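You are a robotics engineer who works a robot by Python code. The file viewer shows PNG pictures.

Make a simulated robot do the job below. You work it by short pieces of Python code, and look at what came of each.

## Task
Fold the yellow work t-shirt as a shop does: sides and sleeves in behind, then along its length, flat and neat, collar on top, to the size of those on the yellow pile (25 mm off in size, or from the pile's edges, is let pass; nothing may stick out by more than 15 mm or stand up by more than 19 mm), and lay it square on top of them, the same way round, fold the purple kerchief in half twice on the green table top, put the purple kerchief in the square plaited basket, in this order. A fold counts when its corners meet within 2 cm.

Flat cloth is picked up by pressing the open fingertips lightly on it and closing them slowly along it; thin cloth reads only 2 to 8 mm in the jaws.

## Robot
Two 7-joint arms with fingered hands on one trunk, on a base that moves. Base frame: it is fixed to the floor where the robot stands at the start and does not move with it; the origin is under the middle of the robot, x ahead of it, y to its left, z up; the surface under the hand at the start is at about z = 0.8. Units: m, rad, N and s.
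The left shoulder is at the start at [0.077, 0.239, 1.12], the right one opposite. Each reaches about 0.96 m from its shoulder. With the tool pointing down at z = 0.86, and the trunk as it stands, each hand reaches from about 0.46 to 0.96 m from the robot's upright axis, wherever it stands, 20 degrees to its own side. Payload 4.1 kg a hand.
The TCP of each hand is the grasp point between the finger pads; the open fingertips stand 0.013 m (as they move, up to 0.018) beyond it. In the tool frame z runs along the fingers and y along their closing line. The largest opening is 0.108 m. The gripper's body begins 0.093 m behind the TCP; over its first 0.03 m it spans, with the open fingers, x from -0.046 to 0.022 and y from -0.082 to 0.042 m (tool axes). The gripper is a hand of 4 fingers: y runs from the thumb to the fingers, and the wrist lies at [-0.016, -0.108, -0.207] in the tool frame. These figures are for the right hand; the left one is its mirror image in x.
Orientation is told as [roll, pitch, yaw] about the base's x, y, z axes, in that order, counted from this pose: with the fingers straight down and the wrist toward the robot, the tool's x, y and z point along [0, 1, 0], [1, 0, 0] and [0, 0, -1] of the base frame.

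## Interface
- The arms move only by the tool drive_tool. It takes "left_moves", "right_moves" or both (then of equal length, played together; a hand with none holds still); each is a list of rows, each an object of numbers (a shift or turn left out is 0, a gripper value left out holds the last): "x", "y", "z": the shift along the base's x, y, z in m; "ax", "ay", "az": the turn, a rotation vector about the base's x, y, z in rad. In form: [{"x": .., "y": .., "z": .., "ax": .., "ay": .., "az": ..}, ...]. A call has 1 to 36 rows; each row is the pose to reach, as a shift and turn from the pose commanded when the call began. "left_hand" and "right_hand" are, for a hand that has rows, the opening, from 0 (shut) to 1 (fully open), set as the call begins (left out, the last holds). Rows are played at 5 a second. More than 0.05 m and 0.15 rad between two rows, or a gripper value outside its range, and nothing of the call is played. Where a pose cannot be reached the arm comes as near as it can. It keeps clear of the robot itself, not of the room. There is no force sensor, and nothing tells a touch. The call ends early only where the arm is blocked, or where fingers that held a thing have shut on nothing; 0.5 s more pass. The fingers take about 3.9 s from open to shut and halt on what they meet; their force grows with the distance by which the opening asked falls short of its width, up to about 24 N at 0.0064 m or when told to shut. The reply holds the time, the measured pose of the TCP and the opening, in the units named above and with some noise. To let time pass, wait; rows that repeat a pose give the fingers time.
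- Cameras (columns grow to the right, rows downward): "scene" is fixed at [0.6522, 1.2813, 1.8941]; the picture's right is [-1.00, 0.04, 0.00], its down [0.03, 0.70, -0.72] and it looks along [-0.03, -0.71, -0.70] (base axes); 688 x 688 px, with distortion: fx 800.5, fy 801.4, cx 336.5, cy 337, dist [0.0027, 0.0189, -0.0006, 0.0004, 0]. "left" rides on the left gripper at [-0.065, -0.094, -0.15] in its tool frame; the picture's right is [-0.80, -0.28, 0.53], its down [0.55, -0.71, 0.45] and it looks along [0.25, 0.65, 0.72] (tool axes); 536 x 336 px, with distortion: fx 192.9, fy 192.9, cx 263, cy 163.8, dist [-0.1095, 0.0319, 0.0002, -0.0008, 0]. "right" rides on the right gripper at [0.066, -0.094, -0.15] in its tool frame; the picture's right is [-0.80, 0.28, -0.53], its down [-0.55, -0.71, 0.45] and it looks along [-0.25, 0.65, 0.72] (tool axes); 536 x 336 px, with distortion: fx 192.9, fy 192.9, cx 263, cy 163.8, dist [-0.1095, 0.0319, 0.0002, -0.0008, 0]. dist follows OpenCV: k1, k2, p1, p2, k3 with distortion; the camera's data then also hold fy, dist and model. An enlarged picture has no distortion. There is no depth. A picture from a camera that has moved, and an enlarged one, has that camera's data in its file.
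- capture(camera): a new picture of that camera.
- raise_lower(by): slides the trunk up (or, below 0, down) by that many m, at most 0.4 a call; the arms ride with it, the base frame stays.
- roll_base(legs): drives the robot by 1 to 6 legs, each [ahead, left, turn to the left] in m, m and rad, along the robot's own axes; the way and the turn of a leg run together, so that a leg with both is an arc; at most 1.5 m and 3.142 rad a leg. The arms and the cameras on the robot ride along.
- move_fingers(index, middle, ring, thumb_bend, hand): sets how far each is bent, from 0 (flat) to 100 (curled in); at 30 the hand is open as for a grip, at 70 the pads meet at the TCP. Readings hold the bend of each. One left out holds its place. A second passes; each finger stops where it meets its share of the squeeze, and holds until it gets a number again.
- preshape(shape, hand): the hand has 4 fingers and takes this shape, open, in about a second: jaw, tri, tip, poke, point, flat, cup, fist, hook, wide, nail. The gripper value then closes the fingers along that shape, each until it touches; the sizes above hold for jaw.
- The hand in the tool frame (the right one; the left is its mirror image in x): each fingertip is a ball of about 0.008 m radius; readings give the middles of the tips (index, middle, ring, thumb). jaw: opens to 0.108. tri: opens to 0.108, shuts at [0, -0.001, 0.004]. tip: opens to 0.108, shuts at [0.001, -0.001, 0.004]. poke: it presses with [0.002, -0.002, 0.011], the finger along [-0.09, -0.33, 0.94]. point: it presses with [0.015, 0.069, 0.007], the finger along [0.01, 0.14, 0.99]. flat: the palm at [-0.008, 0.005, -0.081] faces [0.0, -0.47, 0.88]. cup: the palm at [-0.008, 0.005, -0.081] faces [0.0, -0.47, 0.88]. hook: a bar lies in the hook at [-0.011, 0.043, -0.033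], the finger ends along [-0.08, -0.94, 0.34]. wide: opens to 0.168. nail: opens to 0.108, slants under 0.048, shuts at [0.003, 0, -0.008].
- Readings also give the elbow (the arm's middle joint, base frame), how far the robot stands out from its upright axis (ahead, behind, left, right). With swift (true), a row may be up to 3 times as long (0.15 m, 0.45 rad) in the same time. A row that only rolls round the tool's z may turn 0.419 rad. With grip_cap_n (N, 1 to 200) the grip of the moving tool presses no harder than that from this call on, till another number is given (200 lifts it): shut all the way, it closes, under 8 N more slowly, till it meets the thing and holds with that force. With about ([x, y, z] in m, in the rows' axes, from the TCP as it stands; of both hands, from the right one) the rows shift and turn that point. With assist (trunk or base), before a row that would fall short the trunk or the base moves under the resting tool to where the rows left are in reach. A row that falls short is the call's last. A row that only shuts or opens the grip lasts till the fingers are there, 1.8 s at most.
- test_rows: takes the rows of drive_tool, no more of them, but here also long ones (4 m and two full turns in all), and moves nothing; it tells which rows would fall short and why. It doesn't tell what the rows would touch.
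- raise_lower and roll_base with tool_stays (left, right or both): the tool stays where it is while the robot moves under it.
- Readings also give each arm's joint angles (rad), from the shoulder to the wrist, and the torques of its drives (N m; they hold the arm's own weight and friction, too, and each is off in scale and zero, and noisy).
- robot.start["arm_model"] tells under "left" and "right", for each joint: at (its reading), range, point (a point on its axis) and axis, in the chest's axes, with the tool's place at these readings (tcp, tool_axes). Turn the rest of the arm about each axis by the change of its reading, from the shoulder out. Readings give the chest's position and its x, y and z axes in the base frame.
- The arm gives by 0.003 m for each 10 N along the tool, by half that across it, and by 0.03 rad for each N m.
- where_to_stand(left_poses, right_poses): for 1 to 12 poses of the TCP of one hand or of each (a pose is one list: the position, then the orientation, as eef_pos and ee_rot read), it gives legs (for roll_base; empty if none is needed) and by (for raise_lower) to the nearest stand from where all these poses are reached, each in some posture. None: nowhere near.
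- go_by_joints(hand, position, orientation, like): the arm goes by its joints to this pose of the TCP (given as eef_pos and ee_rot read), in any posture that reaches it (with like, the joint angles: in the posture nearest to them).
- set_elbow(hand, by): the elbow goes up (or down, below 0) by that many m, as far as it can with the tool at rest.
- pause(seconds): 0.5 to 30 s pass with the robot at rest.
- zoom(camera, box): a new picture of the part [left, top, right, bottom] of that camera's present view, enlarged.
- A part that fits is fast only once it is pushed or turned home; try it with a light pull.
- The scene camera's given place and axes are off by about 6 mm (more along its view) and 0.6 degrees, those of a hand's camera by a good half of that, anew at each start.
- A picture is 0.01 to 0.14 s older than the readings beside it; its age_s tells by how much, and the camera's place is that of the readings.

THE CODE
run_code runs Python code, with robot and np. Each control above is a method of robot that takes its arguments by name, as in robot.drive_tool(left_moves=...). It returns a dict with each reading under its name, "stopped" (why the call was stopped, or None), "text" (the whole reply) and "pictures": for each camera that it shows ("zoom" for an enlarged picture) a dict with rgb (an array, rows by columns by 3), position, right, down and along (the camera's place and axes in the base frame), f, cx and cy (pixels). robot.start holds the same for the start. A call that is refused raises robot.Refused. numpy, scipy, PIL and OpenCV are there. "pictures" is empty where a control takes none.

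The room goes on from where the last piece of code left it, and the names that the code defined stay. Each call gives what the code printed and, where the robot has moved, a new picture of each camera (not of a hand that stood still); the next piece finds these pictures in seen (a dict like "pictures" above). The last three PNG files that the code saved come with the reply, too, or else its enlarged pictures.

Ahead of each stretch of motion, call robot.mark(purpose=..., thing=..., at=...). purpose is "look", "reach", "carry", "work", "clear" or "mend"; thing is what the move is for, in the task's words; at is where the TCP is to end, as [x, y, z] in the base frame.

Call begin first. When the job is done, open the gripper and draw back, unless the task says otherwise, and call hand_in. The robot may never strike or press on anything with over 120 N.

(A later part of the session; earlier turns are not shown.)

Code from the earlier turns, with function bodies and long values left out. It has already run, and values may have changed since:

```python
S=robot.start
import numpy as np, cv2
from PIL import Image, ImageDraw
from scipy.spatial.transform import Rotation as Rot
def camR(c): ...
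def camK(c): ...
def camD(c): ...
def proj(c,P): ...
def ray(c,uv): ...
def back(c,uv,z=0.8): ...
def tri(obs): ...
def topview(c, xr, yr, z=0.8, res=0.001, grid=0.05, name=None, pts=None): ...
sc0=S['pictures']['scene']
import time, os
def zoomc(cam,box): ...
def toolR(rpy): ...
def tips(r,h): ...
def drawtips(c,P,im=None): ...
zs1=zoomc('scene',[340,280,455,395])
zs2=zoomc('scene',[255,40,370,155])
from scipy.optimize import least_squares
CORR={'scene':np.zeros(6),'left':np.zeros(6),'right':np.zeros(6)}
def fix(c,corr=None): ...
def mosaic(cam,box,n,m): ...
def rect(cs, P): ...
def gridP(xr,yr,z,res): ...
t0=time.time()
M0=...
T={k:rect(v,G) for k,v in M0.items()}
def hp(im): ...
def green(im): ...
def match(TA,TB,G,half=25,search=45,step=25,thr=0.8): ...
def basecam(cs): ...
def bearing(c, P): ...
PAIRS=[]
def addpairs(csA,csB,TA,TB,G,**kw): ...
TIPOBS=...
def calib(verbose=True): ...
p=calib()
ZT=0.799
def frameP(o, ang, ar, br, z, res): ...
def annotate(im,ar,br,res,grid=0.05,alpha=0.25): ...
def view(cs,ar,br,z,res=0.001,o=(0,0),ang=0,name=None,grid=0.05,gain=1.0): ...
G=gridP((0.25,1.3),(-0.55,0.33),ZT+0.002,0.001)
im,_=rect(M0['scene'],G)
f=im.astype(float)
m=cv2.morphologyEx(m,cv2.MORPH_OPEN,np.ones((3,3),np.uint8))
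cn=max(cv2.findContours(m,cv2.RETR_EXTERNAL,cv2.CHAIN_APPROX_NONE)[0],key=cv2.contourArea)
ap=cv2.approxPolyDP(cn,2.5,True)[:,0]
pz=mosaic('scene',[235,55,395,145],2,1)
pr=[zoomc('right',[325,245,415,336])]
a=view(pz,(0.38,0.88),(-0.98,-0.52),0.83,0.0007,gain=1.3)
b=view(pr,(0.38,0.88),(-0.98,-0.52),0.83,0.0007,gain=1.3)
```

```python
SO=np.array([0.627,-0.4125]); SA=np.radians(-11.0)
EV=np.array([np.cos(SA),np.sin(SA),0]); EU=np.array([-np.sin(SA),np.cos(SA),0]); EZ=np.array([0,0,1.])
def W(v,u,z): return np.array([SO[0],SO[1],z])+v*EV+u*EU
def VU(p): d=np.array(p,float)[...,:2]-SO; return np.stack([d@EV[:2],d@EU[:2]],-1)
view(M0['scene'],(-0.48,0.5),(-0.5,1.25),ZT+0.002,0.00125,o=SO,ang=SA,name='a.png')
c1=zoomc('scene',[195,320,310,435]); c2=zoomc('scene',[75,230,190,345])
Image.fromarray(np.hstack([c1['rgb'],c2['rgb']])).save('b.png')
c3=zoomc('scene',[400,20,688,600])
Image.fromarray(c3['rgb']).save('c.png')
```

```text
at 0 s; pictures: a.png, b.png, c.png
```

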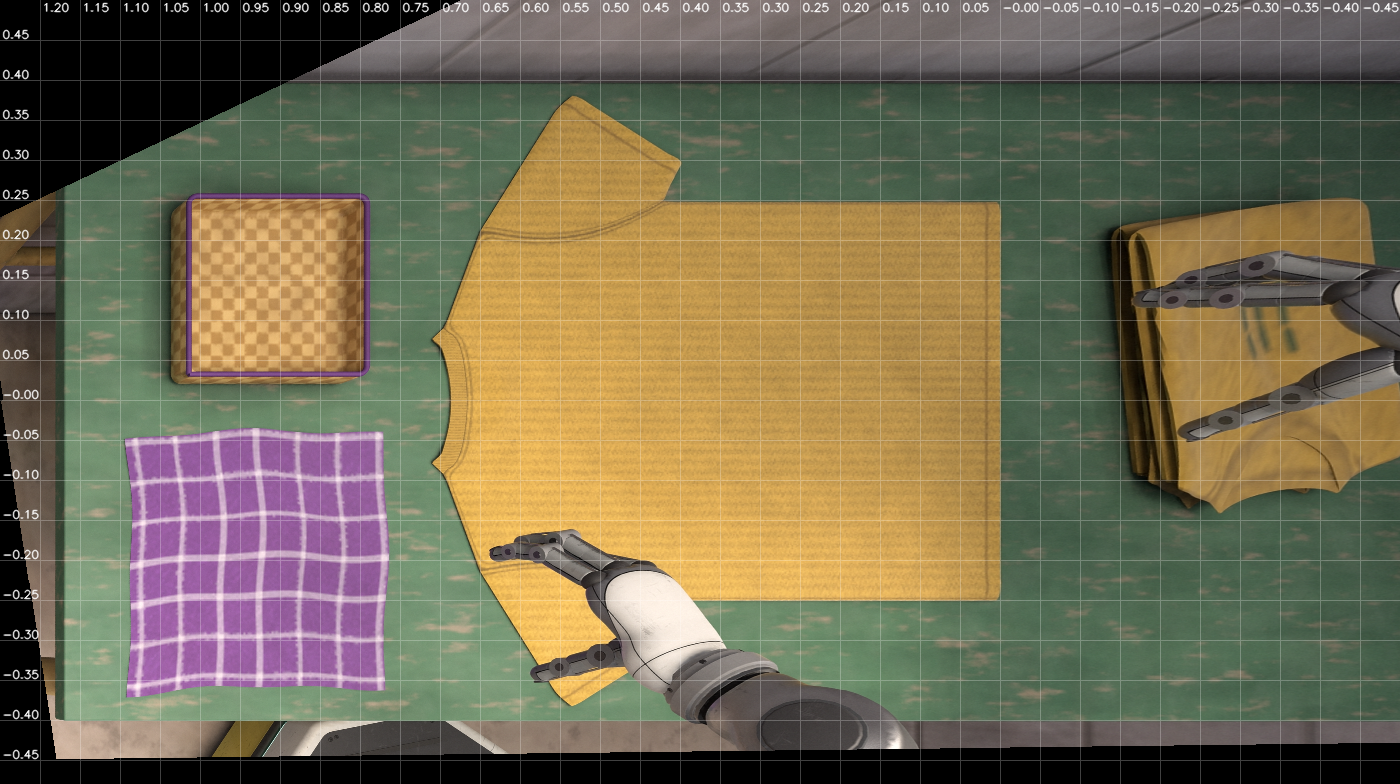

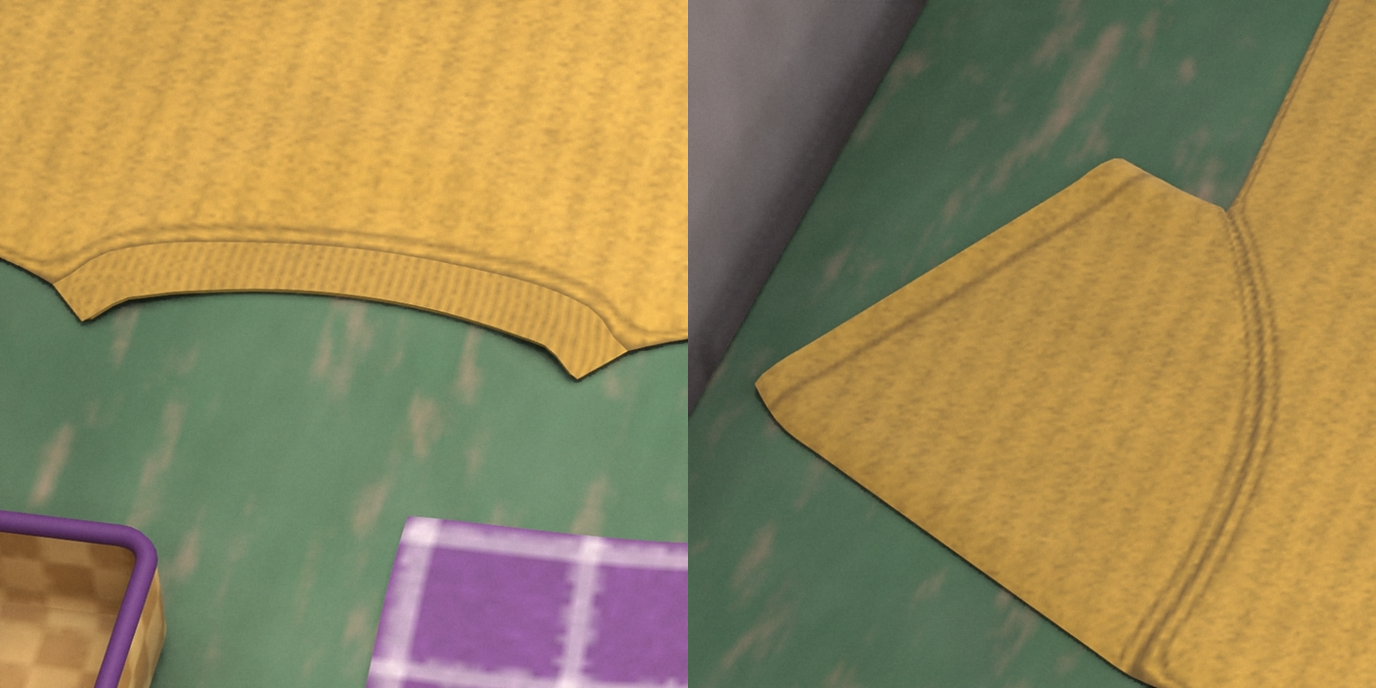

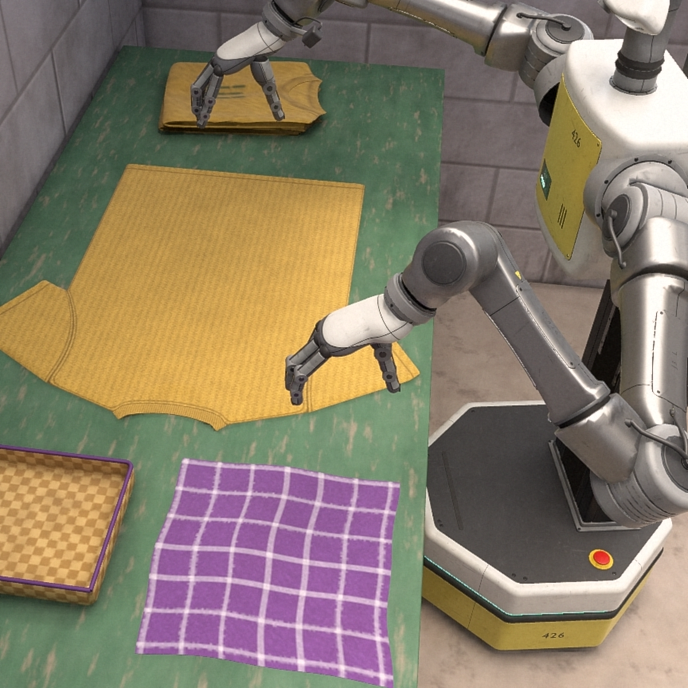

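```python
MW={'left':[zoomc('left',[180,0,330,100]),zoomc('left',[100,0,260,120]),zoomc('left',[280,0,430,100])],'right':[zoomc('right',[130,0,290,120]),zoomc('right',[240,0,400,130]),zoomc('right',[240,60,400,180])],'scene':[zoomc('scene',[0,100,170,400]),zoomc('scene',[50,0,250,200])]}
def wallP(v,res=0.002):
    Z,U=np.meshgrid(np.arange(1.15,0.76,-res),np.arange(0.95,0.1,-res),indexing='ij')
    return np.array([SO[0],SO[1],0])+v*EV+U[...,None]*EU+Z[...,None]*EZ
def hp2(im,val):
    g=cv2.GaussianBlur(im.astype(np.float32).mean(2),(0,0),1.5); return (g-cv2.GaussianBlur(g,(0,0),8)), cv2.erode(val.astype(np.uint8),np.ones((25,25),np.uint8))>0
for v in np.arange(0.39,0.48,0.005):
    P=wallP(v); D={k:hp2(*rect(MW[k],P)) for k in MW}; o=[]
    for a,b in (('left','right'),('scene','right'),('left','scene')):
        m=D[a][1]&D[b][1]&(P[...,2]>0.84)&(P[...,2]<1.1); o.append(np.corrcoef(D[a][0][m],D[b][0][m])[0,1])
    print(round(v,3),np.round(o,3))
Image.fromarray(np.hstack([rect(MW[k],wallP(0.41))[0] for k in MW])).save('a.png')
```

```text
0.39 [-0.052 -0.026  0.134]
0.395 [ 0.183 -0.036 -0.084]
0.4 [ 0.495  0.007 -0.122]
0.405 [0.747 0.169 0.476]
0.41 [0.826 0.355 0.917]
0.415 [0.694 0.154 0.391]
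0.42 [ 0.414 -0.022 -0.253]
0.425 [ 0.104 -0.089 -0.242]
0.43 [-0.115 -0.046 -0.041]
0.435 [-0.214 -0.039 -0.009]
0.44 [-0.211 -0.052  0.009]
0.445 [-0.15  -0.032  0.039]
0.45 [-0.084 -0.007  0.028]
0.455 [-0.042  0.012 -0.029]
0.46 [-0.026  0.024 -0.092]
0.465 [-0.029  0.025 -0.137]
0.47 [-0.05   0.018 -0.167]
0.475 [-0.067  0.007 -0.152]
at 0 s; pictures: a.png
```

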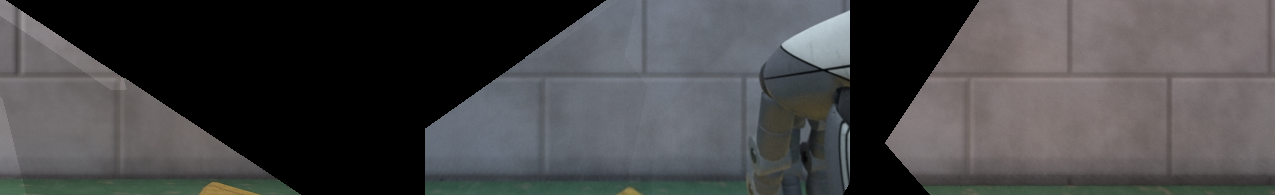

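```python
AM=S['arm_model']
def FK(h,q,full=False):
    m=AM[h]; R=np.eye(3); t=np.zeros(3); pts=[];axs=[]
    for i in range(7):
        a=np.array(m['axis'][i]); a=a/np.linalg.norm(a); p0=np.array(m['point'][i])
        pts.append(R@p0+t); axs.append(R@a)
        Ri=Rot.from_rotvec(a*(q[i]-m['at'][i])).as_matrix()
        t=t+R@(p0-Ri@p0); R=R@Ri
    p=R@np.array(m['tcp'])+t; Rt=R@np.array(m['tool_axes']).T
    return (p,Rt,np.array(pts),np.array(axs)) if full else (p,Rt)
def chestT(base,zc):  # base = (x,y,heading)
    Rz=Rot.from_euler('z',base[2]).as_matrix(); return np.array([base[0],base[1],zc])+Rz@np.array([0.006,0,0]),Rz
def IK(h,pw,Rw,base,zc,q0,iters=60,null=0.05):
    cp,cR=chestT(base,zc); pt=cR.T@(pw-cp); Rt=cR.T@Rw
    rg=np.array(AM[h]['range']); lo,hi=rg[:,0]+0.03,rg[:,1]-0.03; q=np.array(q0,float); mid=rg.mean(1); hw=(rg[:,1]-rg[:,0])/2
    for it in range(iters):
        p,R,pts,axs=FK(h,q,True)
        e=np.r_[pt-p,0.3*Rot.from_matrix(Rt@R.T).as_rotvec()]
        J=np.vstack([np.cross(axs,p-pts).T,0.3*axs.T])
        Jp=J.T@np.linalg.inv(J@J.T+1e-4*np.eye(6))
        dq=Jp@e
        if it<iters-10: dq+=(np.eye(7)-Jp@J)@(-null*((q-mid)/hw)**5*4)
        n=np.abs(dq).max()
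        if n>0.25: dq*=0.25/n
        q=np.clip(q+dq,lo,hi)
        if it>8 and n<1e-4: break
    p,R,pts,axs=FK(h,q,True)
    err=np.linalg.norm(np.r_[pt-p,0.3*Rot.from_matrix(Rt@R.T).as_rotvec()])
    return q,err,pts@cR.T+cp
def ori(yaw,tilt=0.0,axis=None):
    # yaw about z in the base frame, then tilt about a horizontal axis (default: the shirt's u axis)
    axis=EU if axis is None else axis
    return Rot.from_rotvec(axis*tilt).as_matrix()@toolR([0,0,yaw])
def baseVU(v,u,dh=0): p=W(v,u,0); return (p[0],p[1],SA+dh)
print(VU([0,0]))
qL=np.array(S['left_joint angles']); qR=np.array(S['right_joint angles'])
def show(h,poses,base,zc,q0):
    q=q0
    for p,R in poses:
        q,e,pts=IK(h,p,R,base,zc,q)
        print(h,VU(p),round(p[2],3),'err %.4f'%e,np.round(q,2),'elbow',np.round(np.r_[VU(pts[3]),pts[3][2]],2))
    return q
for bv,zc in((-0.56,1.12),(-0.53,1.12),(-0.56,1.2)):
    b=baseVU(bv,0.28); print('base',bv,zc)
    show('left',[(W(0.335,0.53,0.81),ori(SA)),(W(0.14,0.53,1.0),ori(SA)),(W(-0.04,0.53,0.825),ori(SA,-0.3))],b,zc,qL)
    show('right',[(W(0.21,0.02,0.81),ori(SA)),(W(0.14,0.02,0.9),ori(SA)),(W(0.08,0.02,0.825),ori(SA,-0.3))],b,zc,qR)
for bv,zc in((-0.8,1.12),(-0.72,1.12),(-0.72,1.25)):
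    b=baseVU(bv,0.28); print('base',bv,zc)
    show('left',[(W(-0.335,0.53,0.81),ori(SA)),(W(-0.14,0.53,1.0),ori(SA,0.3)),(W(0.04,0.53,0.825),ori(SA,0.6))],b,zc,qL)
    show('right',[(W(-0.21,0.02,0.81),ori(SA)),(W(-0.14,0.02,0.9),ori(SA,0.3)),(W(-0.08,0.02,0.825),ori(SA,0.6))],b,zc,qR)
```

```text
[-0.6942  0.2853]
base -0.56 1.12
left [0.335 0.53 ] 0.81 err 0.0000 [ 1.14  0.47 -0.82  0.78  0.79 -0.98  0.5 ] elbow [-0.11  0.6   1.02]
left [0.14 0.53] 1.0 err 0.0000 [ 1.25  1.15 -1.06  1.95  1.05 -1.33  1.12] elbow [-0.2   0.79  1.15]
left [-0.04  0.53] 0.825 err 0.0000 [ 0.48  1.2  -1.09  2.46 -0.04 -1.31  1.53] elbow [-0.34  0.85  1.  ]
right [0.21 0.02] 0.81 err 0.0000 [ 1.39  0.96 -1.59  1.23 -1.87  0.73 -2.35] elbow [-0.15 -0.17  1.14]
right [0.14 0.02] 0.9 err 0.0000 [ 1.53  1.16 -1.58  1.59 -1.89  0.88 -2.21] elbow [-0.19 -0.22  1.21]
right [0.08 0.02] 0.825 err 0.0000 [ 1.06  1.23 -1.22  2.02 -2.66  1.02 -1.75] elbow [-0.24 -0.27  1.11]
base -0.53 1.12
left [0.335 0.53 ] 0.81 err 0.0000 [ 1.05  0.56 -0.82  1.04  0.73 -1.07  0.62] elbow [-0.1   0.64  1.  ]
left [0.14 0.53] 1.0 err 0.0000 [ 1.25  1.21 -1.07  2.06  1.06 -1.34  1.18] elbow [-0.19  0.8   1.16]
left [-0.04  0.53] 0.825 err 0.0280 [ 0.41  1.22 -1.09  2.48 -0.1  -1.35  1.53] elbow [-0.33  0.86  0.99]
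right [0.21 0.02] 0.81 err 0.0000 [ 1.39  1.02 -1.58  1.37 -1.96  0.76 -2.24] elbow [-0.13 -0.19  1.15]
right [0.14 0.02] 0.9 err 0.0000 [ 1.52  1.22 -1.56  1.71 -1.94  0.92 -2.13] elbow [-0.18 -0.23  1.21]
right [0.08 0.02] 0.825 err 0.0000 [ 1.    1.26 -1.16  2.12 -2.68  1.07 -1.73] elbow [-0.23 -0.28  1.1 ]
base -0.56 1.2
left [0.335 0.53 ] 0.81 err 0.0000 [ 1.15  0.36 -0.95  0.5   0.9  -0.76  0.43] elbow [-0.11  0.55  1.08]
left [0.14 0.53] 1.0 err 0.0000 [ 1.07  1.08 -1.02  1.95  0.88 -1.29  1.13] elbow [-0.21  0.79  1.17]
left [-0.04  0.53] 0.825 err 0.0000 [ 0.27  1.04 -1.01  2.28 -0.21 -1.19  1.44] elbow [-0.38  0.83  1.  ]
right [0.21 0.02] 0.81 err 0.0000 [ 1.31  0.86 -1.66  1.13 -1.92  0.6  -2.3 ] elbow [-0.14 -0.15  1.18]
right [0.14 0.02] 0.9 err 0.0000 [ 1.43  1.09 -1.63  1.55 -2.02  0.78 -2.1 ] elbow [-0.18 -0.21  1.25]
right [0.08 0.02] 0.825 err 0.0000 [ 0.84  1.12 -1.11  1.94 -2.83  0.98 -1.78] elbow [-0.25 -0.26  1.11]
base -0.8 1.12
left [-0.335  0.53 ] 0.81 err 0.0433 [ 0.36  1.11 -0.82  2.48  0.36 -1.52  1.3 ] elbow [-0.6   0.84  0.96]
left [-0.14  0.53] 1.0 err 0.0000 [ 1.49  1.17 -1.28  1.87  1.46 -1.37  1.04] elbow [-0.44  0.78  1.21]
left [0.04 0.53] 0.825 err 0.0452 [ 1.41  0.5  -1.34  0.61  1.56 -1.33  0.38] elbow [-0.33  0.57  1.1 ]
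right [-0.21  0.02] 0.81 err 0.0000 [ 1.18  1.25 -1.34  1.97 -2.26  1.01 -1.92] elbow [-0.48 -0.26  1.14]
right [-0.14  0.02] 0.9 err 0.0000 [ 1.46  1.13 -1.47  1.48 -1.62  1.14 -2.45] elbow [-0.43 -0.21  1.19]
right [-0.08  0.02] 0.825 err 0.0000 [ 1.36  0.76 -1.43  0.78 -1.46  1.34 -2.88] elbow [-0.36 -0.11  1.11]
base -0.72 1.12
left [-0.335  0.53 ] 0.81 err 0.1371 [-0.04  0.79 -0.54  2.48  0.16 -1.78  0.94] elbow [-0.63  0.78  0.84]
left [-0.14  0.53] 1.0 err 0.0000 [ 1.44  1.31 -1.21  2.16  1.46 -1.4   1.19] elbow [-0.4   0.81  1.21]
left [0.04 0.53] 0.825 err 0.0000 [ 1.36  0.65 -1.33  0.93  1.55 -1.39  0.54] elbow [-0.26  0.63  1.1 ]
right [-0.21  0.02] 0.81 err 0.0000 [ 1.01  1.34 -1.19  2.23 -2.36  1.15 -1.83] elbow [-0.44 -0.29  1.12]
right [-0.14  0.02] 0.9 err 0.0000 [ 1.43  1.27 -1.43  1.78 -1.7   1.17 -2.27] elbow [-0.39 -0.25  1.2 ]
right [-0.08  0.02] 0.825 err 0.0000 [ 1.34  0.98 -1.46  1.23 -1.49  1.29 -2.63] elbow [-0.32 -0.18  1.13]
base -0.72 1.25
left [-0.335  0.53 ] 0.81 err 0.0000 [-0.17  0.79 -0.72  2.42 -0.09 -1.34  0.99] elbow [-0.69  0.77  0.97]
left [-0.14  0.53] 1.0 err 0.0000 [ 1.08  1.2  -1.13  2.17  1.13 -1.37  1.23] elbow [-0.39  0.82  1.24]
left [0.04 0.53] 0.825 err 0.0000 [ 1.21  0.39 -1.21  0.5   1.39 -1.26  0.32] elbow [-0.26  0.55  1.15]
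right [-0.21  0.02] 0.81 err 0.0001 [ 0.73  1.16 -1.16  2.07 -2.65  1.07 -1.82] elbow [-0.44 -0.28  1.15]
right [-0.14  0.02] 0.9 err 0.0000 [ 1.25  1.16 -1.5   1.72 -1.9   0.99 -2.19] elbow [-0.37 -0.24  1.26]
right [-0.08  0.02] 0.825 err 0.0000 [ 1.17  0.84 -1.47  1.07 -1.57  1.12 -2.68] elbow [-0.31 -0.16  1.19]
at 0 s; pictures: none, as the robot has not moved
```

```python
def margin(h,q):
    rg=np.array(AM[h]['range']); return np.minimum(q-rg[:,0],rg[:,1]-q)
def chk(h,poses,base,zc,q0):
    q=q0; worst=9; emax=0; ez=9
    for p,R in poses:
        q,e,pts=IK(h,p,R,base,zc,q,iters=40); m=margin(h,q); m[3]=min(m[3],q[3]-0.45); worst=min(worst,m.min()); emax=max(emax,e); ez=min(ez,pts[3][2])
    return round(worst,2),round(emax,3),round(ez,2)
PL=[(W(-0.345,0.53,0.86),ori(SA)),(W(-0.345,0.53,0.815),ori(SA)),(W(-0.14,0.53,0.97),ori(SA,0.2)),(W(0.035,0.53,0.825),ori(SA,0.4))]
PR=[(W(-0.215,0.02,0.815),ori(SA)),(W(-0.14,0.02,0.87),ori(SA,0.2)),(W(-0.09,0.02,0.825),ori(SA,0.4))]
for zc in (1.12,1.2):
  for bv in (-0.72,-0.76,-0.80):
    for bu in (0.0,0.1,0.2,0.28):
        b=baseVU(bv,bu); print(zc,bv,bu,chk('left',PL,b,zc,qL),chk('right',PR,b,zc,qR))
for key in ('hand','left_hand','grip','gripper'):
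    try: print(key,robot.test_rows(left_moves=[{'z':0.01,key:0.5}])['text'])
    except Exception as e: print(key,'ERR',e)
c=fix(dict(sc0,cam='scene'))
for uv in ((590,175),(582,240),(600,255),(575,100)):
    d=ray(c,uv)[0]; print(uv,c['position']+d*(0.0-c['position'][1])/d[1], c['position']+d*(0.08-c['position'][1])/d[1])
```

```text
1.12 -0.72 0.0 (np.float64(0.11), np.float64(0.0), np.float64(0.93)) (np.float64(0.54), np.float64(0.0), np.float64(1.16))
1.12 -0.72 0.1 (np.float64(0.03), np.float64(0.078), np.float64(1.0)) (np.float64(0.35), np.float64(0.0), np.float64(1.16))
1.12 -0.72 0.2 (np.float64(0.03), np.float64(0.187), np.float64(1.02)) (np.float64(0.26), np.float64(0.0), np.float64(1.12))
1.12 -0.72 0.28 (np.float64(0.03), np.float64(0.218), np.float64(0.84)) (np.float64(0.27), np.float64(0.0), np.float64(1.12))
1.12 -0.76 0.0 (np.float64(-0.22), np.float64(0.028), np.float64(0.95)) (np.float64(0.63), np.float64(0.0), np.float64(1.15))
1.12 -0.76 0.1 (np.float64(0.03), np.float64(0.031), np.float64(1.01)) (np.float64(0.47), np.float64(0.0), np.float64(1.15))
1.12 -0.76 0.2 (np.float64(0.03), np.float64(0.126), np.float64(1.03)) (np.float64(0.39), np.float64(0.0), np.float64(1.13))
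1.12 -0.76 0.28 (np.float64(0.03), np.float64(0.158), np.float64(0.91)) (np.float64(0.39), np.float64(0.0), np.float64(1.12))
1.12 -0.8 0.0 (np.float64(0.13), np.float64(0.061), np.float64(0.98)) (np.float64(0.41), np.float64(0.0), np.float64(1.13))
1.12 -0.8 0.1 (np.float64(-0.16), np.float64(0.03), np.float64(1.01)) (np.float64(0.58), np.float64(0.0), np.float64(1.14))
1.12 -0.8 0.2 (np.float64(-0.0), np.float64(0.067), np.float64(1.02)) (np.float64(0.49), np.float64(0.0), np.float64(1.13))
1.12 -0.8 0.28 (np.float64(-0.05), np.float64(0.099), np.float64(0.97)) (np.float64(0.34), np.float64(0.0), np.float64(1.12))
1.2 -0.72 0.0 (np.float64(-0.01), np.float64(0.005), np.float64(0.96)) (np.float64(0.49), np.float64(0.0), np.float64(1.19))
1.2 -0.72 0.1 (np.float64(0.03), np.float64(0.019), np.float64(1.01)) (np.float64(0.35), np.float64(0.0), np.float64(1.18))
1.2 -0.72 0.2 (np.float64(0.03), np.float64(0.096), np.float64(1.01)) (np.float64(0.28), np.float64(0.0), np.float64(1.14))
1.2 -0.72 0.28 (np.float64(0.03), np.float64(0.113), np.float64(0.9)) (np.float64(0.32), np.float64(0.0), np.float64(1.14))
1.2 -0.76 0.0 (np.float64(-0.22), np.float64(0.042), np.float64(0.98)) (np.float64(0.5), np.float64(0.0), np.float64(1.18))
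1.2 -0.76 0.1 (np.float64(0.0), np.float64(0.005), np.float64(1.01)) (np.float64(0.38), np.float64(0.0), np.float64(1.18))
1.2 -0.76 0.2 (np.float64(0.03), np.float64(0.049), np.float64(1.01)) (np.float64(0.34), np.float64(0.0), np.float64(1.15))
1.2 -0.76 0.28 (np.float64(0.03), np.float64(0.07), np.float64(0.95)) (np.float64(0.37), np.float64(0.0), np.float64(1.15))
1.2 -0.8 0.0 (np.float64(0.13), np.float64(0.074), np.float64(1.0)) (np.float64(0.3), np.float64(0.0), np.float64(1.16))
1.2 -0.8 0.1 (np.float64(-0.17), np.float64(0.044), np.float64(1.02)) (np.float64(0.42), np.float64(0.0), np.float64(1.17))
1.2 -0.8 0.2 (np.float64(-0.04), np.float64(0.021), np.float64(1.01)) (np.float64(0.39), np.float64(0.0), np.float64(1.16))
1.2 -0.8 0.28 (np.float64(0.0), np.float64(0.023), np.float64(0.98)) (np.float64(0.32), np.float64(0.0), np.float64(1.16))
hand ERR a row must be an object with the names that the interface gives
left_hand ERR a row must be an object with the names that the interface gives
grip ERR a row must be an object with the names that the interface gives
gripper ERR a row must be an object with the names that the interface gives
(590, 175) [0.108  0.     1.0355] [0.1418 0.08   1.0888]
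(582, 240) [0.0886 0.     0.8796] [0.1236 0.08   0.9426]
(600, 255) [0.0417 0.     0.839 ] [0.0797 0.08   0.9046]
(575, 100) [0.1709 0.     1.1919] [0.2008 0.08   1.2354]
at 0 s; pictures: none, as the robot has not moved
```

```python
def chk(h,poses,base,zc,q0):
    q=q0; worst=9; emax=0; ez=9; q4=[]
    for p,R in poses:
        q,e,pts=IK(h,p,R,base,zc,q,iters=40); m=margin(h,q); m[3]=9; worst=min(worst,m.min()); emax=max(emax,e); ez=min(ez,pts[3][2]); q4.append(q[3])
    return 'm %.2f e %.3f ez %.2f q4 %.2f-%.2f'%(worst,emax,ez,min(q4),max(q4))
PL=[(W(-0.345,0.53,0.84),ori(SA-0.15)),(W(-0.345,0.53,0.815),ori(SA-0.15)),(W(-0.14,0.53,0.97),ori(SA,0.15)),(W(0.035,0.53,0.825),ori(SA+0.15,0.3))]
for zc in (1.2,1.26,1.32):
  for bv in (-0.66,-0.70,-0.74,-0.78):
    for bu in (0.1,0.2,0.28):
        b=baseVU(bv,bu); print(zc,bv,bu,chk('left',PL,b,zc,qL),'|',chk('right',PR,b,zc,qR))
def rpy(R): return Rot.from_matrix(R@toolR([0,0,0]).T).as_euler('xyz')
def pose6(p,R): return [float(x) for x in np.r_[p,rpy(R)]]
print(robot.where_to_stand(left_poses=[pose6(*x) for x in PL],right_poses=[pose6(*x) for x in PR])['text'])
```

```text
1.2 -0.66 0.1 m 0.49 e 0.045 ez 0.98 q4 1.46-2.48 | m 0.31 e 0.000 ez 1.18 q4 1.57-2.24
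1.2 -0.66 0.2 m 0.53 e 0.125 ez 1.03 q4 1.58-2.48 | m 0.20 e 0.000 ez 1.13 q4 1.64-2.35
1.2 -0.66 0.28 m 0.50 e 0.157 ez 0.95 q4 1.61-2.48 | m 0.24 e 0.000 ez 1.13 q4 1.64-2.34
1.2 -0.7 0.1 m 0.58 e 0.009 ez 0.99 q4 1.25-2.48 | m 0.33 e 0.000 ez 1.18 q4 1.42-2.13
1.2 -0.7 0.2 m 0.68 e 0.086 ez 1.02 q4 1.39-2.48 | m 0.26 e 0.000 ez 1.14 q4 1.49-2.23
1.2 -0.7 0.28 m 0.53 e 0.115 ez 0.94 q4 1.43-2.48 | m 0.29 e 0.000 ez 1.14 q4 1.49-2.23
1.2 -0.74 0.1 m 0.70 e 0.000 ez 0.99 q4 0.99-2.43 | m 0.36 e 0.000 ez 1.18 q4 1.25-2.02
1.2 -0.74 0.2 m 0.67 e 0.042 ez 1.00 q4 1.16-2.48 | m 0.31 e 0.000 ez 1.15 q4 1.32-2.11
1.2 -0.74 0.28 m 0.56 e 0.071 ez 0.95 q4 1.21-2.48 | m 0.35 e 0.000 ez 1.14 q4 1.32-2.11
1.2 -0.78 0.1 m 0.71 e 0.000 ez 1.00 q4 0.50-2.35 | m 0.40 e 0.000 ez 1.18 q4 1.06-1.90
1.2 -0.78 0.2 m 0.67 e 0.000 ez 1.00 q4 0.84-2.48 | m 0.36 e 0.000 ez 1.15 q4 1.14-1.98
1.2 -0.78 0.28 m 0.60 e 0.024 ez 0.97 q4 0.91-2.48 | m 0.39 e 0.000 ez 1.15 q4 1.14-1.98
1.26 -0.66 0.1 m 0.51 e 0.000 ez 1.01 q4 1.34-2.44 | m 0.18 e 0.000 ez 1.19 q4 1.49-2.14
1.26 -0.66 0.2 m 0.57 e 0.032 ez 1.05 q4 1.47-2.48 | m 0.06 e 0.000 ez 1.14 q4 1.56-2.25
1.26 -0.66 0.28 m 0.53 e 0.052 ez 1.01 q4 1.51-2.48 | m 0.10 e 0.000 ez 1.14 q4 1.56-2.24
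1.26 -0.7 0.1 m 0.61 e 0.000 ez 1.02 q4 1.12-2.38 | m 0.21 e 0.000 ez 1.19 q4 1.33-2.04
1.26 -0.7 0.2 m 0.67 e 0.002 ez 1.03 q4 1.27-2.48 | m 0.13 e 0.000 ez 1.15 q4 1.40-2.14
1.26 -0.7 0.28 m 0.55 e 0.023 ez 0.99 q4 1.31-2.48 | m 0.16 e 0.000 ez 1.15 q4 1.40-2.13
1.26 -0.74 0.1 m 0.71 e 0.000 ez 1.02 q4 0.82-2.32 | m 0.25 e 0.000 ez 1.19 q4 1.16-1.93
1.26 -0.74 0.2 m 0.67 e 0.000 ez 1.02 q4 1.02-2.43 | m 0.19 e 0.000 ez 1.16 q4 1.23-2.02
1.26 -0.74 0.28 m 0.58 e 0.000 ez 0.99 q4 1.07-2.46 | m 0.22 e 0.000 ez 1.16 q4 1.23-2.02
1.26 -0.78 0.1 m 0.72 e 0.016 ez 1.02 q4 0.49-2.24 | m 0.30 e 0.000 ez 1.20 q4 0.95-1.81
1.26 -0.78 0.2 m 0.67 e 0.000 ez 1.01 q4 0.59-2.35 | m 0.25 e 0.000 ez 1.17 q4 1.04-1.90
1.26 -0.78 0.28 m 0.60 e 0.000 ez 0.99 q4 0.70-2.39 | m 0.29 e 0.000 ez 1.17 q4 1.04-1.89
1.32 -0.66 0.1 m 0.52 e 0.000 ez 1.06 q4 1.18-2.30 | m 0.08 e 0.000 ez 1.21 q4 1.37-2.02
1.32 -0.66 0.2 m 0.57 e 0.000 ez 1.07 q4 1.32-2.38 | m 0.03 e 0.030 ez 1.18 q4 1.45-2.13
1.32 -0.66 0.28 m 0.53 e 0.000 ez 1.05 q4 1.36-2.40 | m 0.03 e 0.017 ez 1.15 q4 1.44-2.12
1.32 -0.7 0.1 m 0.62 e 0.000 ez 1.06 q4 0.93-2.25 | m 0.11 e 0.000 ez 1.21 q4 1.21-1.92
1.32 -0.7 0.2 m 0.66 e 0.000 ez 1.06 q4 1.10-2.33 | m 0.03 e 0.006 ez 1.18 q4 1.29-2.02
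1.32 -0.7 0.28 m 0.56 e 0.000 ez 1.04 q4 1.15-2.36 | m 0.05 e 0.000 ez 1.17 q4 1.28-2.01
1.32 -0.74 0.1 m 0.72 e 0.000 ez 1.05 q4 0.46-2.18 | m 0.16 e 0.000 ez 1.22 q4 1.03-1.82
1.32 -0.74 0.2 m 0.67 e 0.000 ez 1.05 q4 0.80-2.28 | m 0.08 e 0.000 ez 1.19 q4 1.11-1.91
1.32 -0.74 0.28 m 0.58 e 0.000 ez 1.03 q4 0.86-2.30 | m 0.11 e 0.000 ez 1.18 q4 1.11-1.90
1.32 -0.78 0.1 m 0.73 e 0.040 ez 1.05 q4 0.28-2.11 | m 0.21 e 0.000 ez 1.22 q4 0.81-1.70
1.32 -0.78 0.2 m 0.68 e 0.016 ez 1.04 q4 0.42-2.21 | m 0.15 e 0.000 ez 1.19 q4 0.90-1.78
1.32 -0.78 0.28 m 0.61 e 0.010 ez 1.02 q4 0.50-2.23 | m 0.18 e 0.000 ez 1.19 q4 0.90-1.78
legs: [[0.15, 0.0, 0.0]]
by: 0.2
at 0 s; pictures: scene
```

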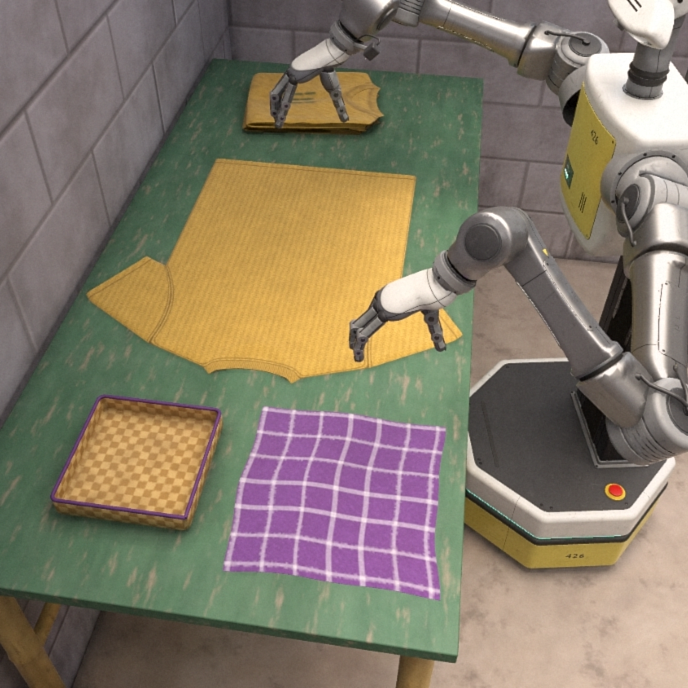

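```python
HS=('left','right'); CMD={}; LAST={}
def read(n=1):
    rs=[robot.capture(camera='left') for _ in range(n)]; r=dict(rs[-1])
    for k in ('left_eef_pos','right_eef_pos','left_ee_rot','right_ee_rot','robot x, y, heading','left_joint torques','right_joint torques'):
        r[k]=np.mean([x[k] for x in rs],0)
    LAST.update(r); return r
def sync(n=3,hands=HS):
    r=read(n)
    for h in hands: CMD[h]=(np.array(r[h+'_eef_pos']),toolR(r[h+'_ee_rot']))
    return r
def status(r=None):
    r=r or read(); b=r['robot x, y, heading']
    print('t',r['time'],'stopped',r['stopped'],'base vu',VU(b[:2]),'dh %.3f'%(b[2]-SA),'chest z',r['chest position'][2])
    for h in HS:
        p=np.array(r[h+'_eef_pos']); 
        print(' ',h,'vu',VU(p),'z %.4f'%p[2],'rot',np.array(r[h+'_ee_rot']),'w',r[h+'_width'],'err',(p-CMD[h][0]) if h in CMD else None,'tipz',tips(r,h)[:,2]-0.008)
        print('     q',r[h+'_joint angles'],'elbow',r[h+'_elbow'])
def goto_base(v,u,dh=0.0,**kw):
    b=read(2)['robot x, y, heading']; t=baseVU(v,u,dh); d=np.array(t[:2])-b[:2]; turn=t[2]-b[2]
    # way and turn run together (an arc): the chord points along the mean heading
    a=b[2]+turn/2; k=1.0 if abs(turn)<1e-4 else (turn/2)/np.sin(turn/2)
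    leg=[float(k*(d[0]*np.cos(a)+d[1]*np.sin(a))),float(k*(-d[0]*np.sin(a)+d[1]*np.cos(a))),float(turn)]
    print('leg',leg); return robot.roll_base(legs=[leg],**kw)
def mark(purpose,thing,at): robot.mark(purpose=purpose,thing=thing,at=[float(x) for x in at])
mark('reach','yellow work t-shirt',W(-0.345,0.53,0.82))
r=goto_base(-0.76,0.10); print(r['stopped'])
r=robot.raise_lower(by=0.08,tool_stays='both'); print(r['text'])
status(sync())
```

```text
Traceback (most recent call last):
  File "code12", line 27, in <module>
    r=goto_base(-0.76,0.10); print(r['stopped'])
  File "code12", line 20, in goto_base
    b=read(2)['robot x, y, heading']; t=baseVU(v,u,dh); d=np.array(t[:2])-b[:2]; turn=t[2]-b[2]
      ~~~~^^^
  File "code12", line 6, in read
    r[k]=np.mean([x[k] for x in rs],0)
                  ~^^^
KeyError: 'left_eef_pos'
at 0 s; pictures: none, as the robot has not moved
```

```python
r=robot.capture(camera='left'); print(r.keys(), r['text'])
r=robot.test_rows(left_moves=[{'z':0.01}]); print(r.keys(), r['text'])
print([a for a in dir(robot) if not a.startswith('_')])
```

```text
dict_keys(['stopped', 'text', 'taken', 'pictures']) taken
dict_keys(['stopped', 'text', 'every row is in reach', 'left fingertips at the last pose, as now bent (base frame)', 'pictures']) every row is in reach
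left fingertips at the last pose, as now bent (base frame): [[0.575, 0.425, 1.042], [0.576, 0.444, 1.042], [0.576, 0.462, 1.046], [0.453, 0.441, 1.044]]
['Refused', 'start']
at 0 s; pictures: scene
```

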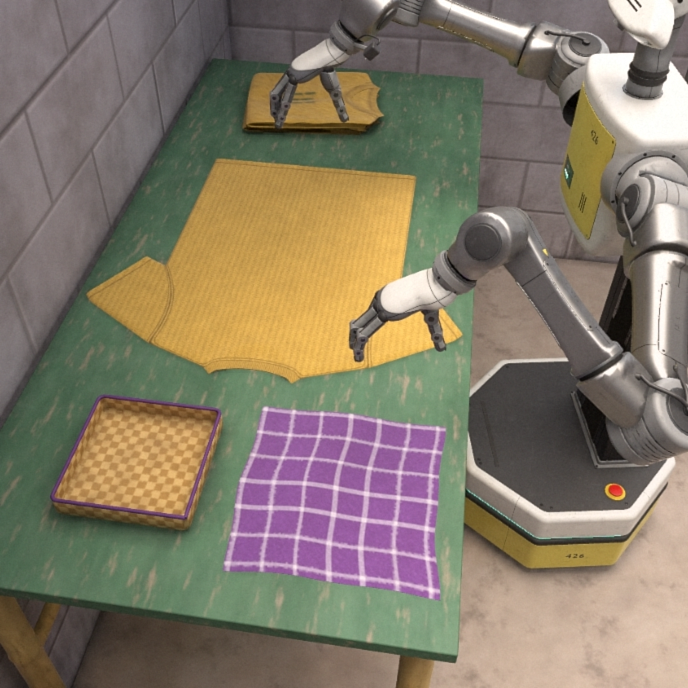

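```python
LAST={k:v for k,v in S.items() if k!='pictures'}; LOG=[]
def keep(r):
    d={k:v for k,v in r.items() if k!='pictures'}; LAST.update(d); LOG.append(d); return r
def sync(hands=HS):
    for h in hands: CMD[h]=(np.array(LAST[h+'_eef_pos']),toolR(LAST[h+'_ee_rot']))
def status(full=True):
    r=LAST; b=r['robot x, y, heading']
    print('t',r['time'],'stopped',r['stopped'],'base vu',VU(b[:2]),'dh %.3f'%(b[2]-SA),'chest z',r['chest position'][2])
    for h in HS:
        p=np.array(r[h+'_eef_pos']); 
        print(' ',h,'vu',VU(p),'z %.4f'%p[2],'rot',np.array(r[h+'_ee_rot']),'w',r[h+'_width'],'err',(p-CMD[h][0]) if h in CMD else None,'tipz',tips(r,h)[:,2]-0.008)
        if full: print('     q',r[h+'_joint angles'],'elbow',r[h+'_elbow'],'tq',r[h+'_joint torques'])
def goto_base(v,u,dh=0.0,**kw):
    b=np.array(LAST['robot x, y, heading']); t=baseVU(v,u,dh); d=np.array(t[:2])-b[:2]; turn=t[2]-b[2]
    a=b[2]+turn/2; k=1.0 if abs(turn)<1e-4 else (turn/2)/np.sin(turn/2)
    leg=[float(k*(d[0]*np.cos(a)+d[1]*np.sin(a))),float(k*(-d[0]*np.sin(a)+d[1]*np.cos(a))),float(turn)]
    print('leg',leg); return keep(robot.roll_base(legs=[leg],**kw))
mark('reach','yellow work t-shirt',W(-0.345,0.53,0.82))
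r=goto_base(-0.76,0.10); print(r['stopped']); status(False)
r=keep(robot.raise_lower(by=0.08,tool_stays='both')); print(r['text'])
sync(); status()
```

```text
leg [-0.08179061082999797, -0.17804865675090095, -0.19398621771937624]
None
t 2.2 stopped None base vu [-0.7542  0.0994] dh -0.009 chest z 1.1187
  left vu [-0.2353  0.5318] z 1.0336 rot [-0.002  0.003 -0.202] w 0.1077 err None tipz [1.0213 1.0213 1.0256 1.0236]
  right vu [-0.1209  0.0204] z 1.1207 rot [-0.002  0.002 -0.202] w 0.108 err None tipz [1.1085 1.1091 1.1125 1.1103]
time: 4.0
left_eef_pos: [0.4969, 0.1537, 1.0332]
left_ee_rot: [-0.002, 0.003, -0.202]
left_width: 0.1077
left_shape: jaw
left_bend: [30.0, 30.0, 30.0, 30.0]
left_fingertips: [[-0.0094, 0.06, 0.0041], [0.0101, 0.0617, 0.0041], [0.0279, 0.0618, -0.0002], [0.0072, -0.061, 0.0022]]
left_joint angles: [0.178, 1.173, 0.141, 2.347, 1.045, -1.588, 0.696]
left_joint torques: [10.29, 16.58, 8.08, 1.17, -1.21, 0.59, 0.09]
left_elbow: [0.168, 0.381, 1.062]
right_eef_pos: [0.5123, -0.3696, 1.1202]
right_ee_rot: [-0.002, 0.002, -0.202]
right_width: 0.108
right_shape: jaw
right_bend: [30.0, 30.0, 30.0, 30.0]
right_fingertips: [[0.0092, 0.0608, 0.0041], [-0.0095, 0.0619, 0.0035], [-0.0279, 0.0619, 0.0001], [-0.0072, -0.0607, 0.0025]]
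right_joint angles: [1.478, 0.836, -0.923, 1.726, -2.042, 1.63, -2.039]
right_joint torques: [24.04, 4.83, 10.53, -1.69, 0.13, -0.42, -0.36]
right_elbow: [0.248, -0.651, 1.255]
trunk travel left (down, up): [-0.706, 0.234]
robot x, y, heading: [-0.0944, -0.1709, -0.201]
stands out: [0.72, 0.29, 0.68, 0.48]
chest position: [-0.0911, -0.168, 1.197]
chest axes: [[0.9795, -0.2014, -0.0038], [0.2014, 0.9795, -0.0013], [0.004, 0.0005, 1.0]]
t 4.0 stopped None base vu [-0.7542  0.0995] dh -0.009 chest z 1.197
  left vu [-0.2357  0.531 ] z 1.0332 rot [-0.002  0.003 -0.202] w 0.1077 err [0. 0. 0.] tipz [1.0209 1.0209 1.0252 1.0232]
     q [0.178, 1.173, 0.141, 2.347, 1.045, -1.588, 0.696] elbow [0.168, 0.381, 1.062] tq [10.29, 16.58, 8.08, 1.17, -1.21, 0.59, 0.09]
  right vu [-0.1208  0.0202] z 1.1202 rot [-0.002  0.002 -0.202] w 0.108 err [0. 0. 0.] tipz [1.108  1.1086 1.112  1.1098]
     q [1.478, 0.836, -0.923, 1.726, -2.042, 1.63, -2.039] elbow [0.248, -0.651, 1.255] tq [24.04, 4.83, 10.53, -1.69, 0.13, -0.42, -0.36]
at 4 s; pictures: scene, right, left
```

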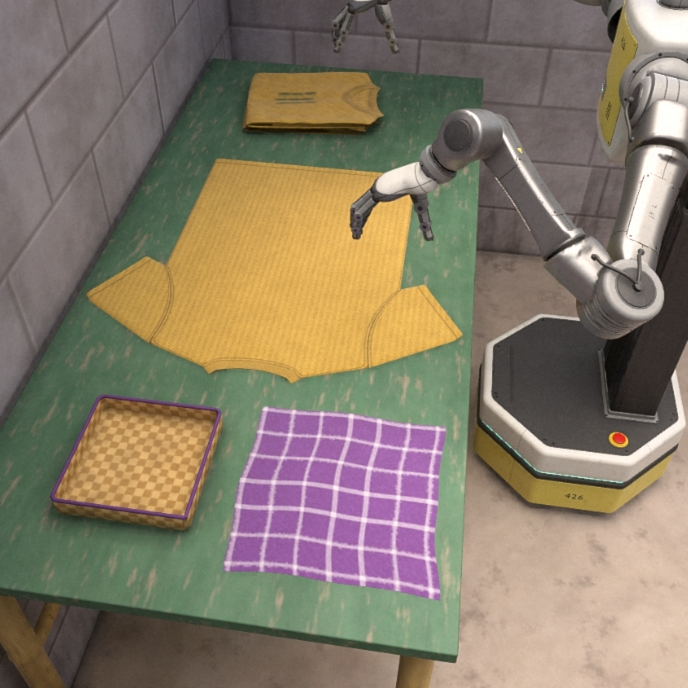

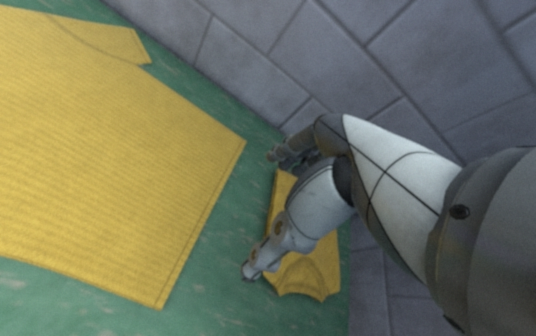

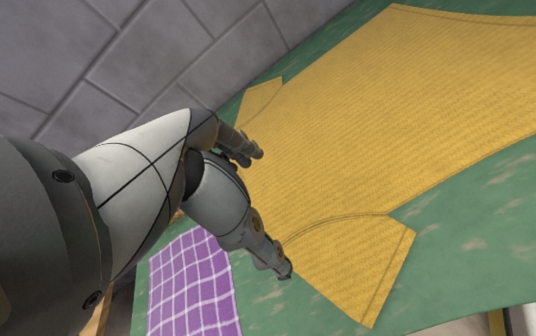

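```python
M1={'scene':mosaic('scene',[60,50,490,410],3,3),'left':mosaic('left',[190,0,536,336],3,3),'right':mosaic('right',[0,0,380,336],3,3)}
G=gridP((0.2,1.3),(-1.0,0.85),ZT,0.001)
T1={k:rect(v,G) for k,v in M1.items()}; TS0=rect(M0['scene'],G)
addpairs(M1['left'],M1['scene'],T1['left'],T1['scene'],G,half=20,step=15,search=15)
addpairs(M1['right'],M1['scene'],T1['right'],T1['scene'],G,half=20,step=15,search=15)
addpairs(M1['left'],M1['right'],T1['left'],T1['right'],G,half=20,step=15,search=15)
p=calib()
CORR['scene'],CORR['left'],CORR['right']=p[:6].copy(),p[6:12].copy(),p[12:18].copy()
pz=mosaic('scene',[235,55,395,145],2,1); pr=[zoomc('right',[255,160,355,310])]
a=view(pz,(0.38,0.88),(-0.93,-0.48),0.832,0.0007,gain=1.3); b=view(pr,(0.38,0.88),(-0.93,-0.48),0.832,0.0007,gain=1.3)
Image.fromarray(np.hstack([a,b])).save('pile_t.png')
view(M1['scene'],(-0.45,0.45),(-0.1,0.8),ZT+0.002,0.001,o=SO,ang=SA,name='a.png')
z=zoomc('left',[400,270,536,336]); Image.fromarray(z['rgb']).save('b.png')
```

```text
left scene 144 [ 0. -0.  0.] [0.0002 0.0005 0.    ]
right scene 267 [ 0.0001 -0.0005  0.    ] [0.0004 0.0012 0.    ]
left right 109 [0.     0.0008 0.    ] [0.0002 0.0005 0.    ]
[ 0.0067 -0.0062  0.0006  0.0029  0.0029  0.0053] [ 0.0041 -0.0068 -0.0011  0.0001  0.0012  0.0004] [ 0.0005  0.0004  0.0012 -0.0025  0.0002 -0.0013] z 0.7997900982557581 sd z 0.0013738147195347132 cost 75.92430889918347 tips [ 0.1968  0.9462 -0.0321 -0.0262  0.5834  0.2221 -0.1832 -0.4831]
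at 4 s; pictures: pile_t.png, a.png, b.png
```

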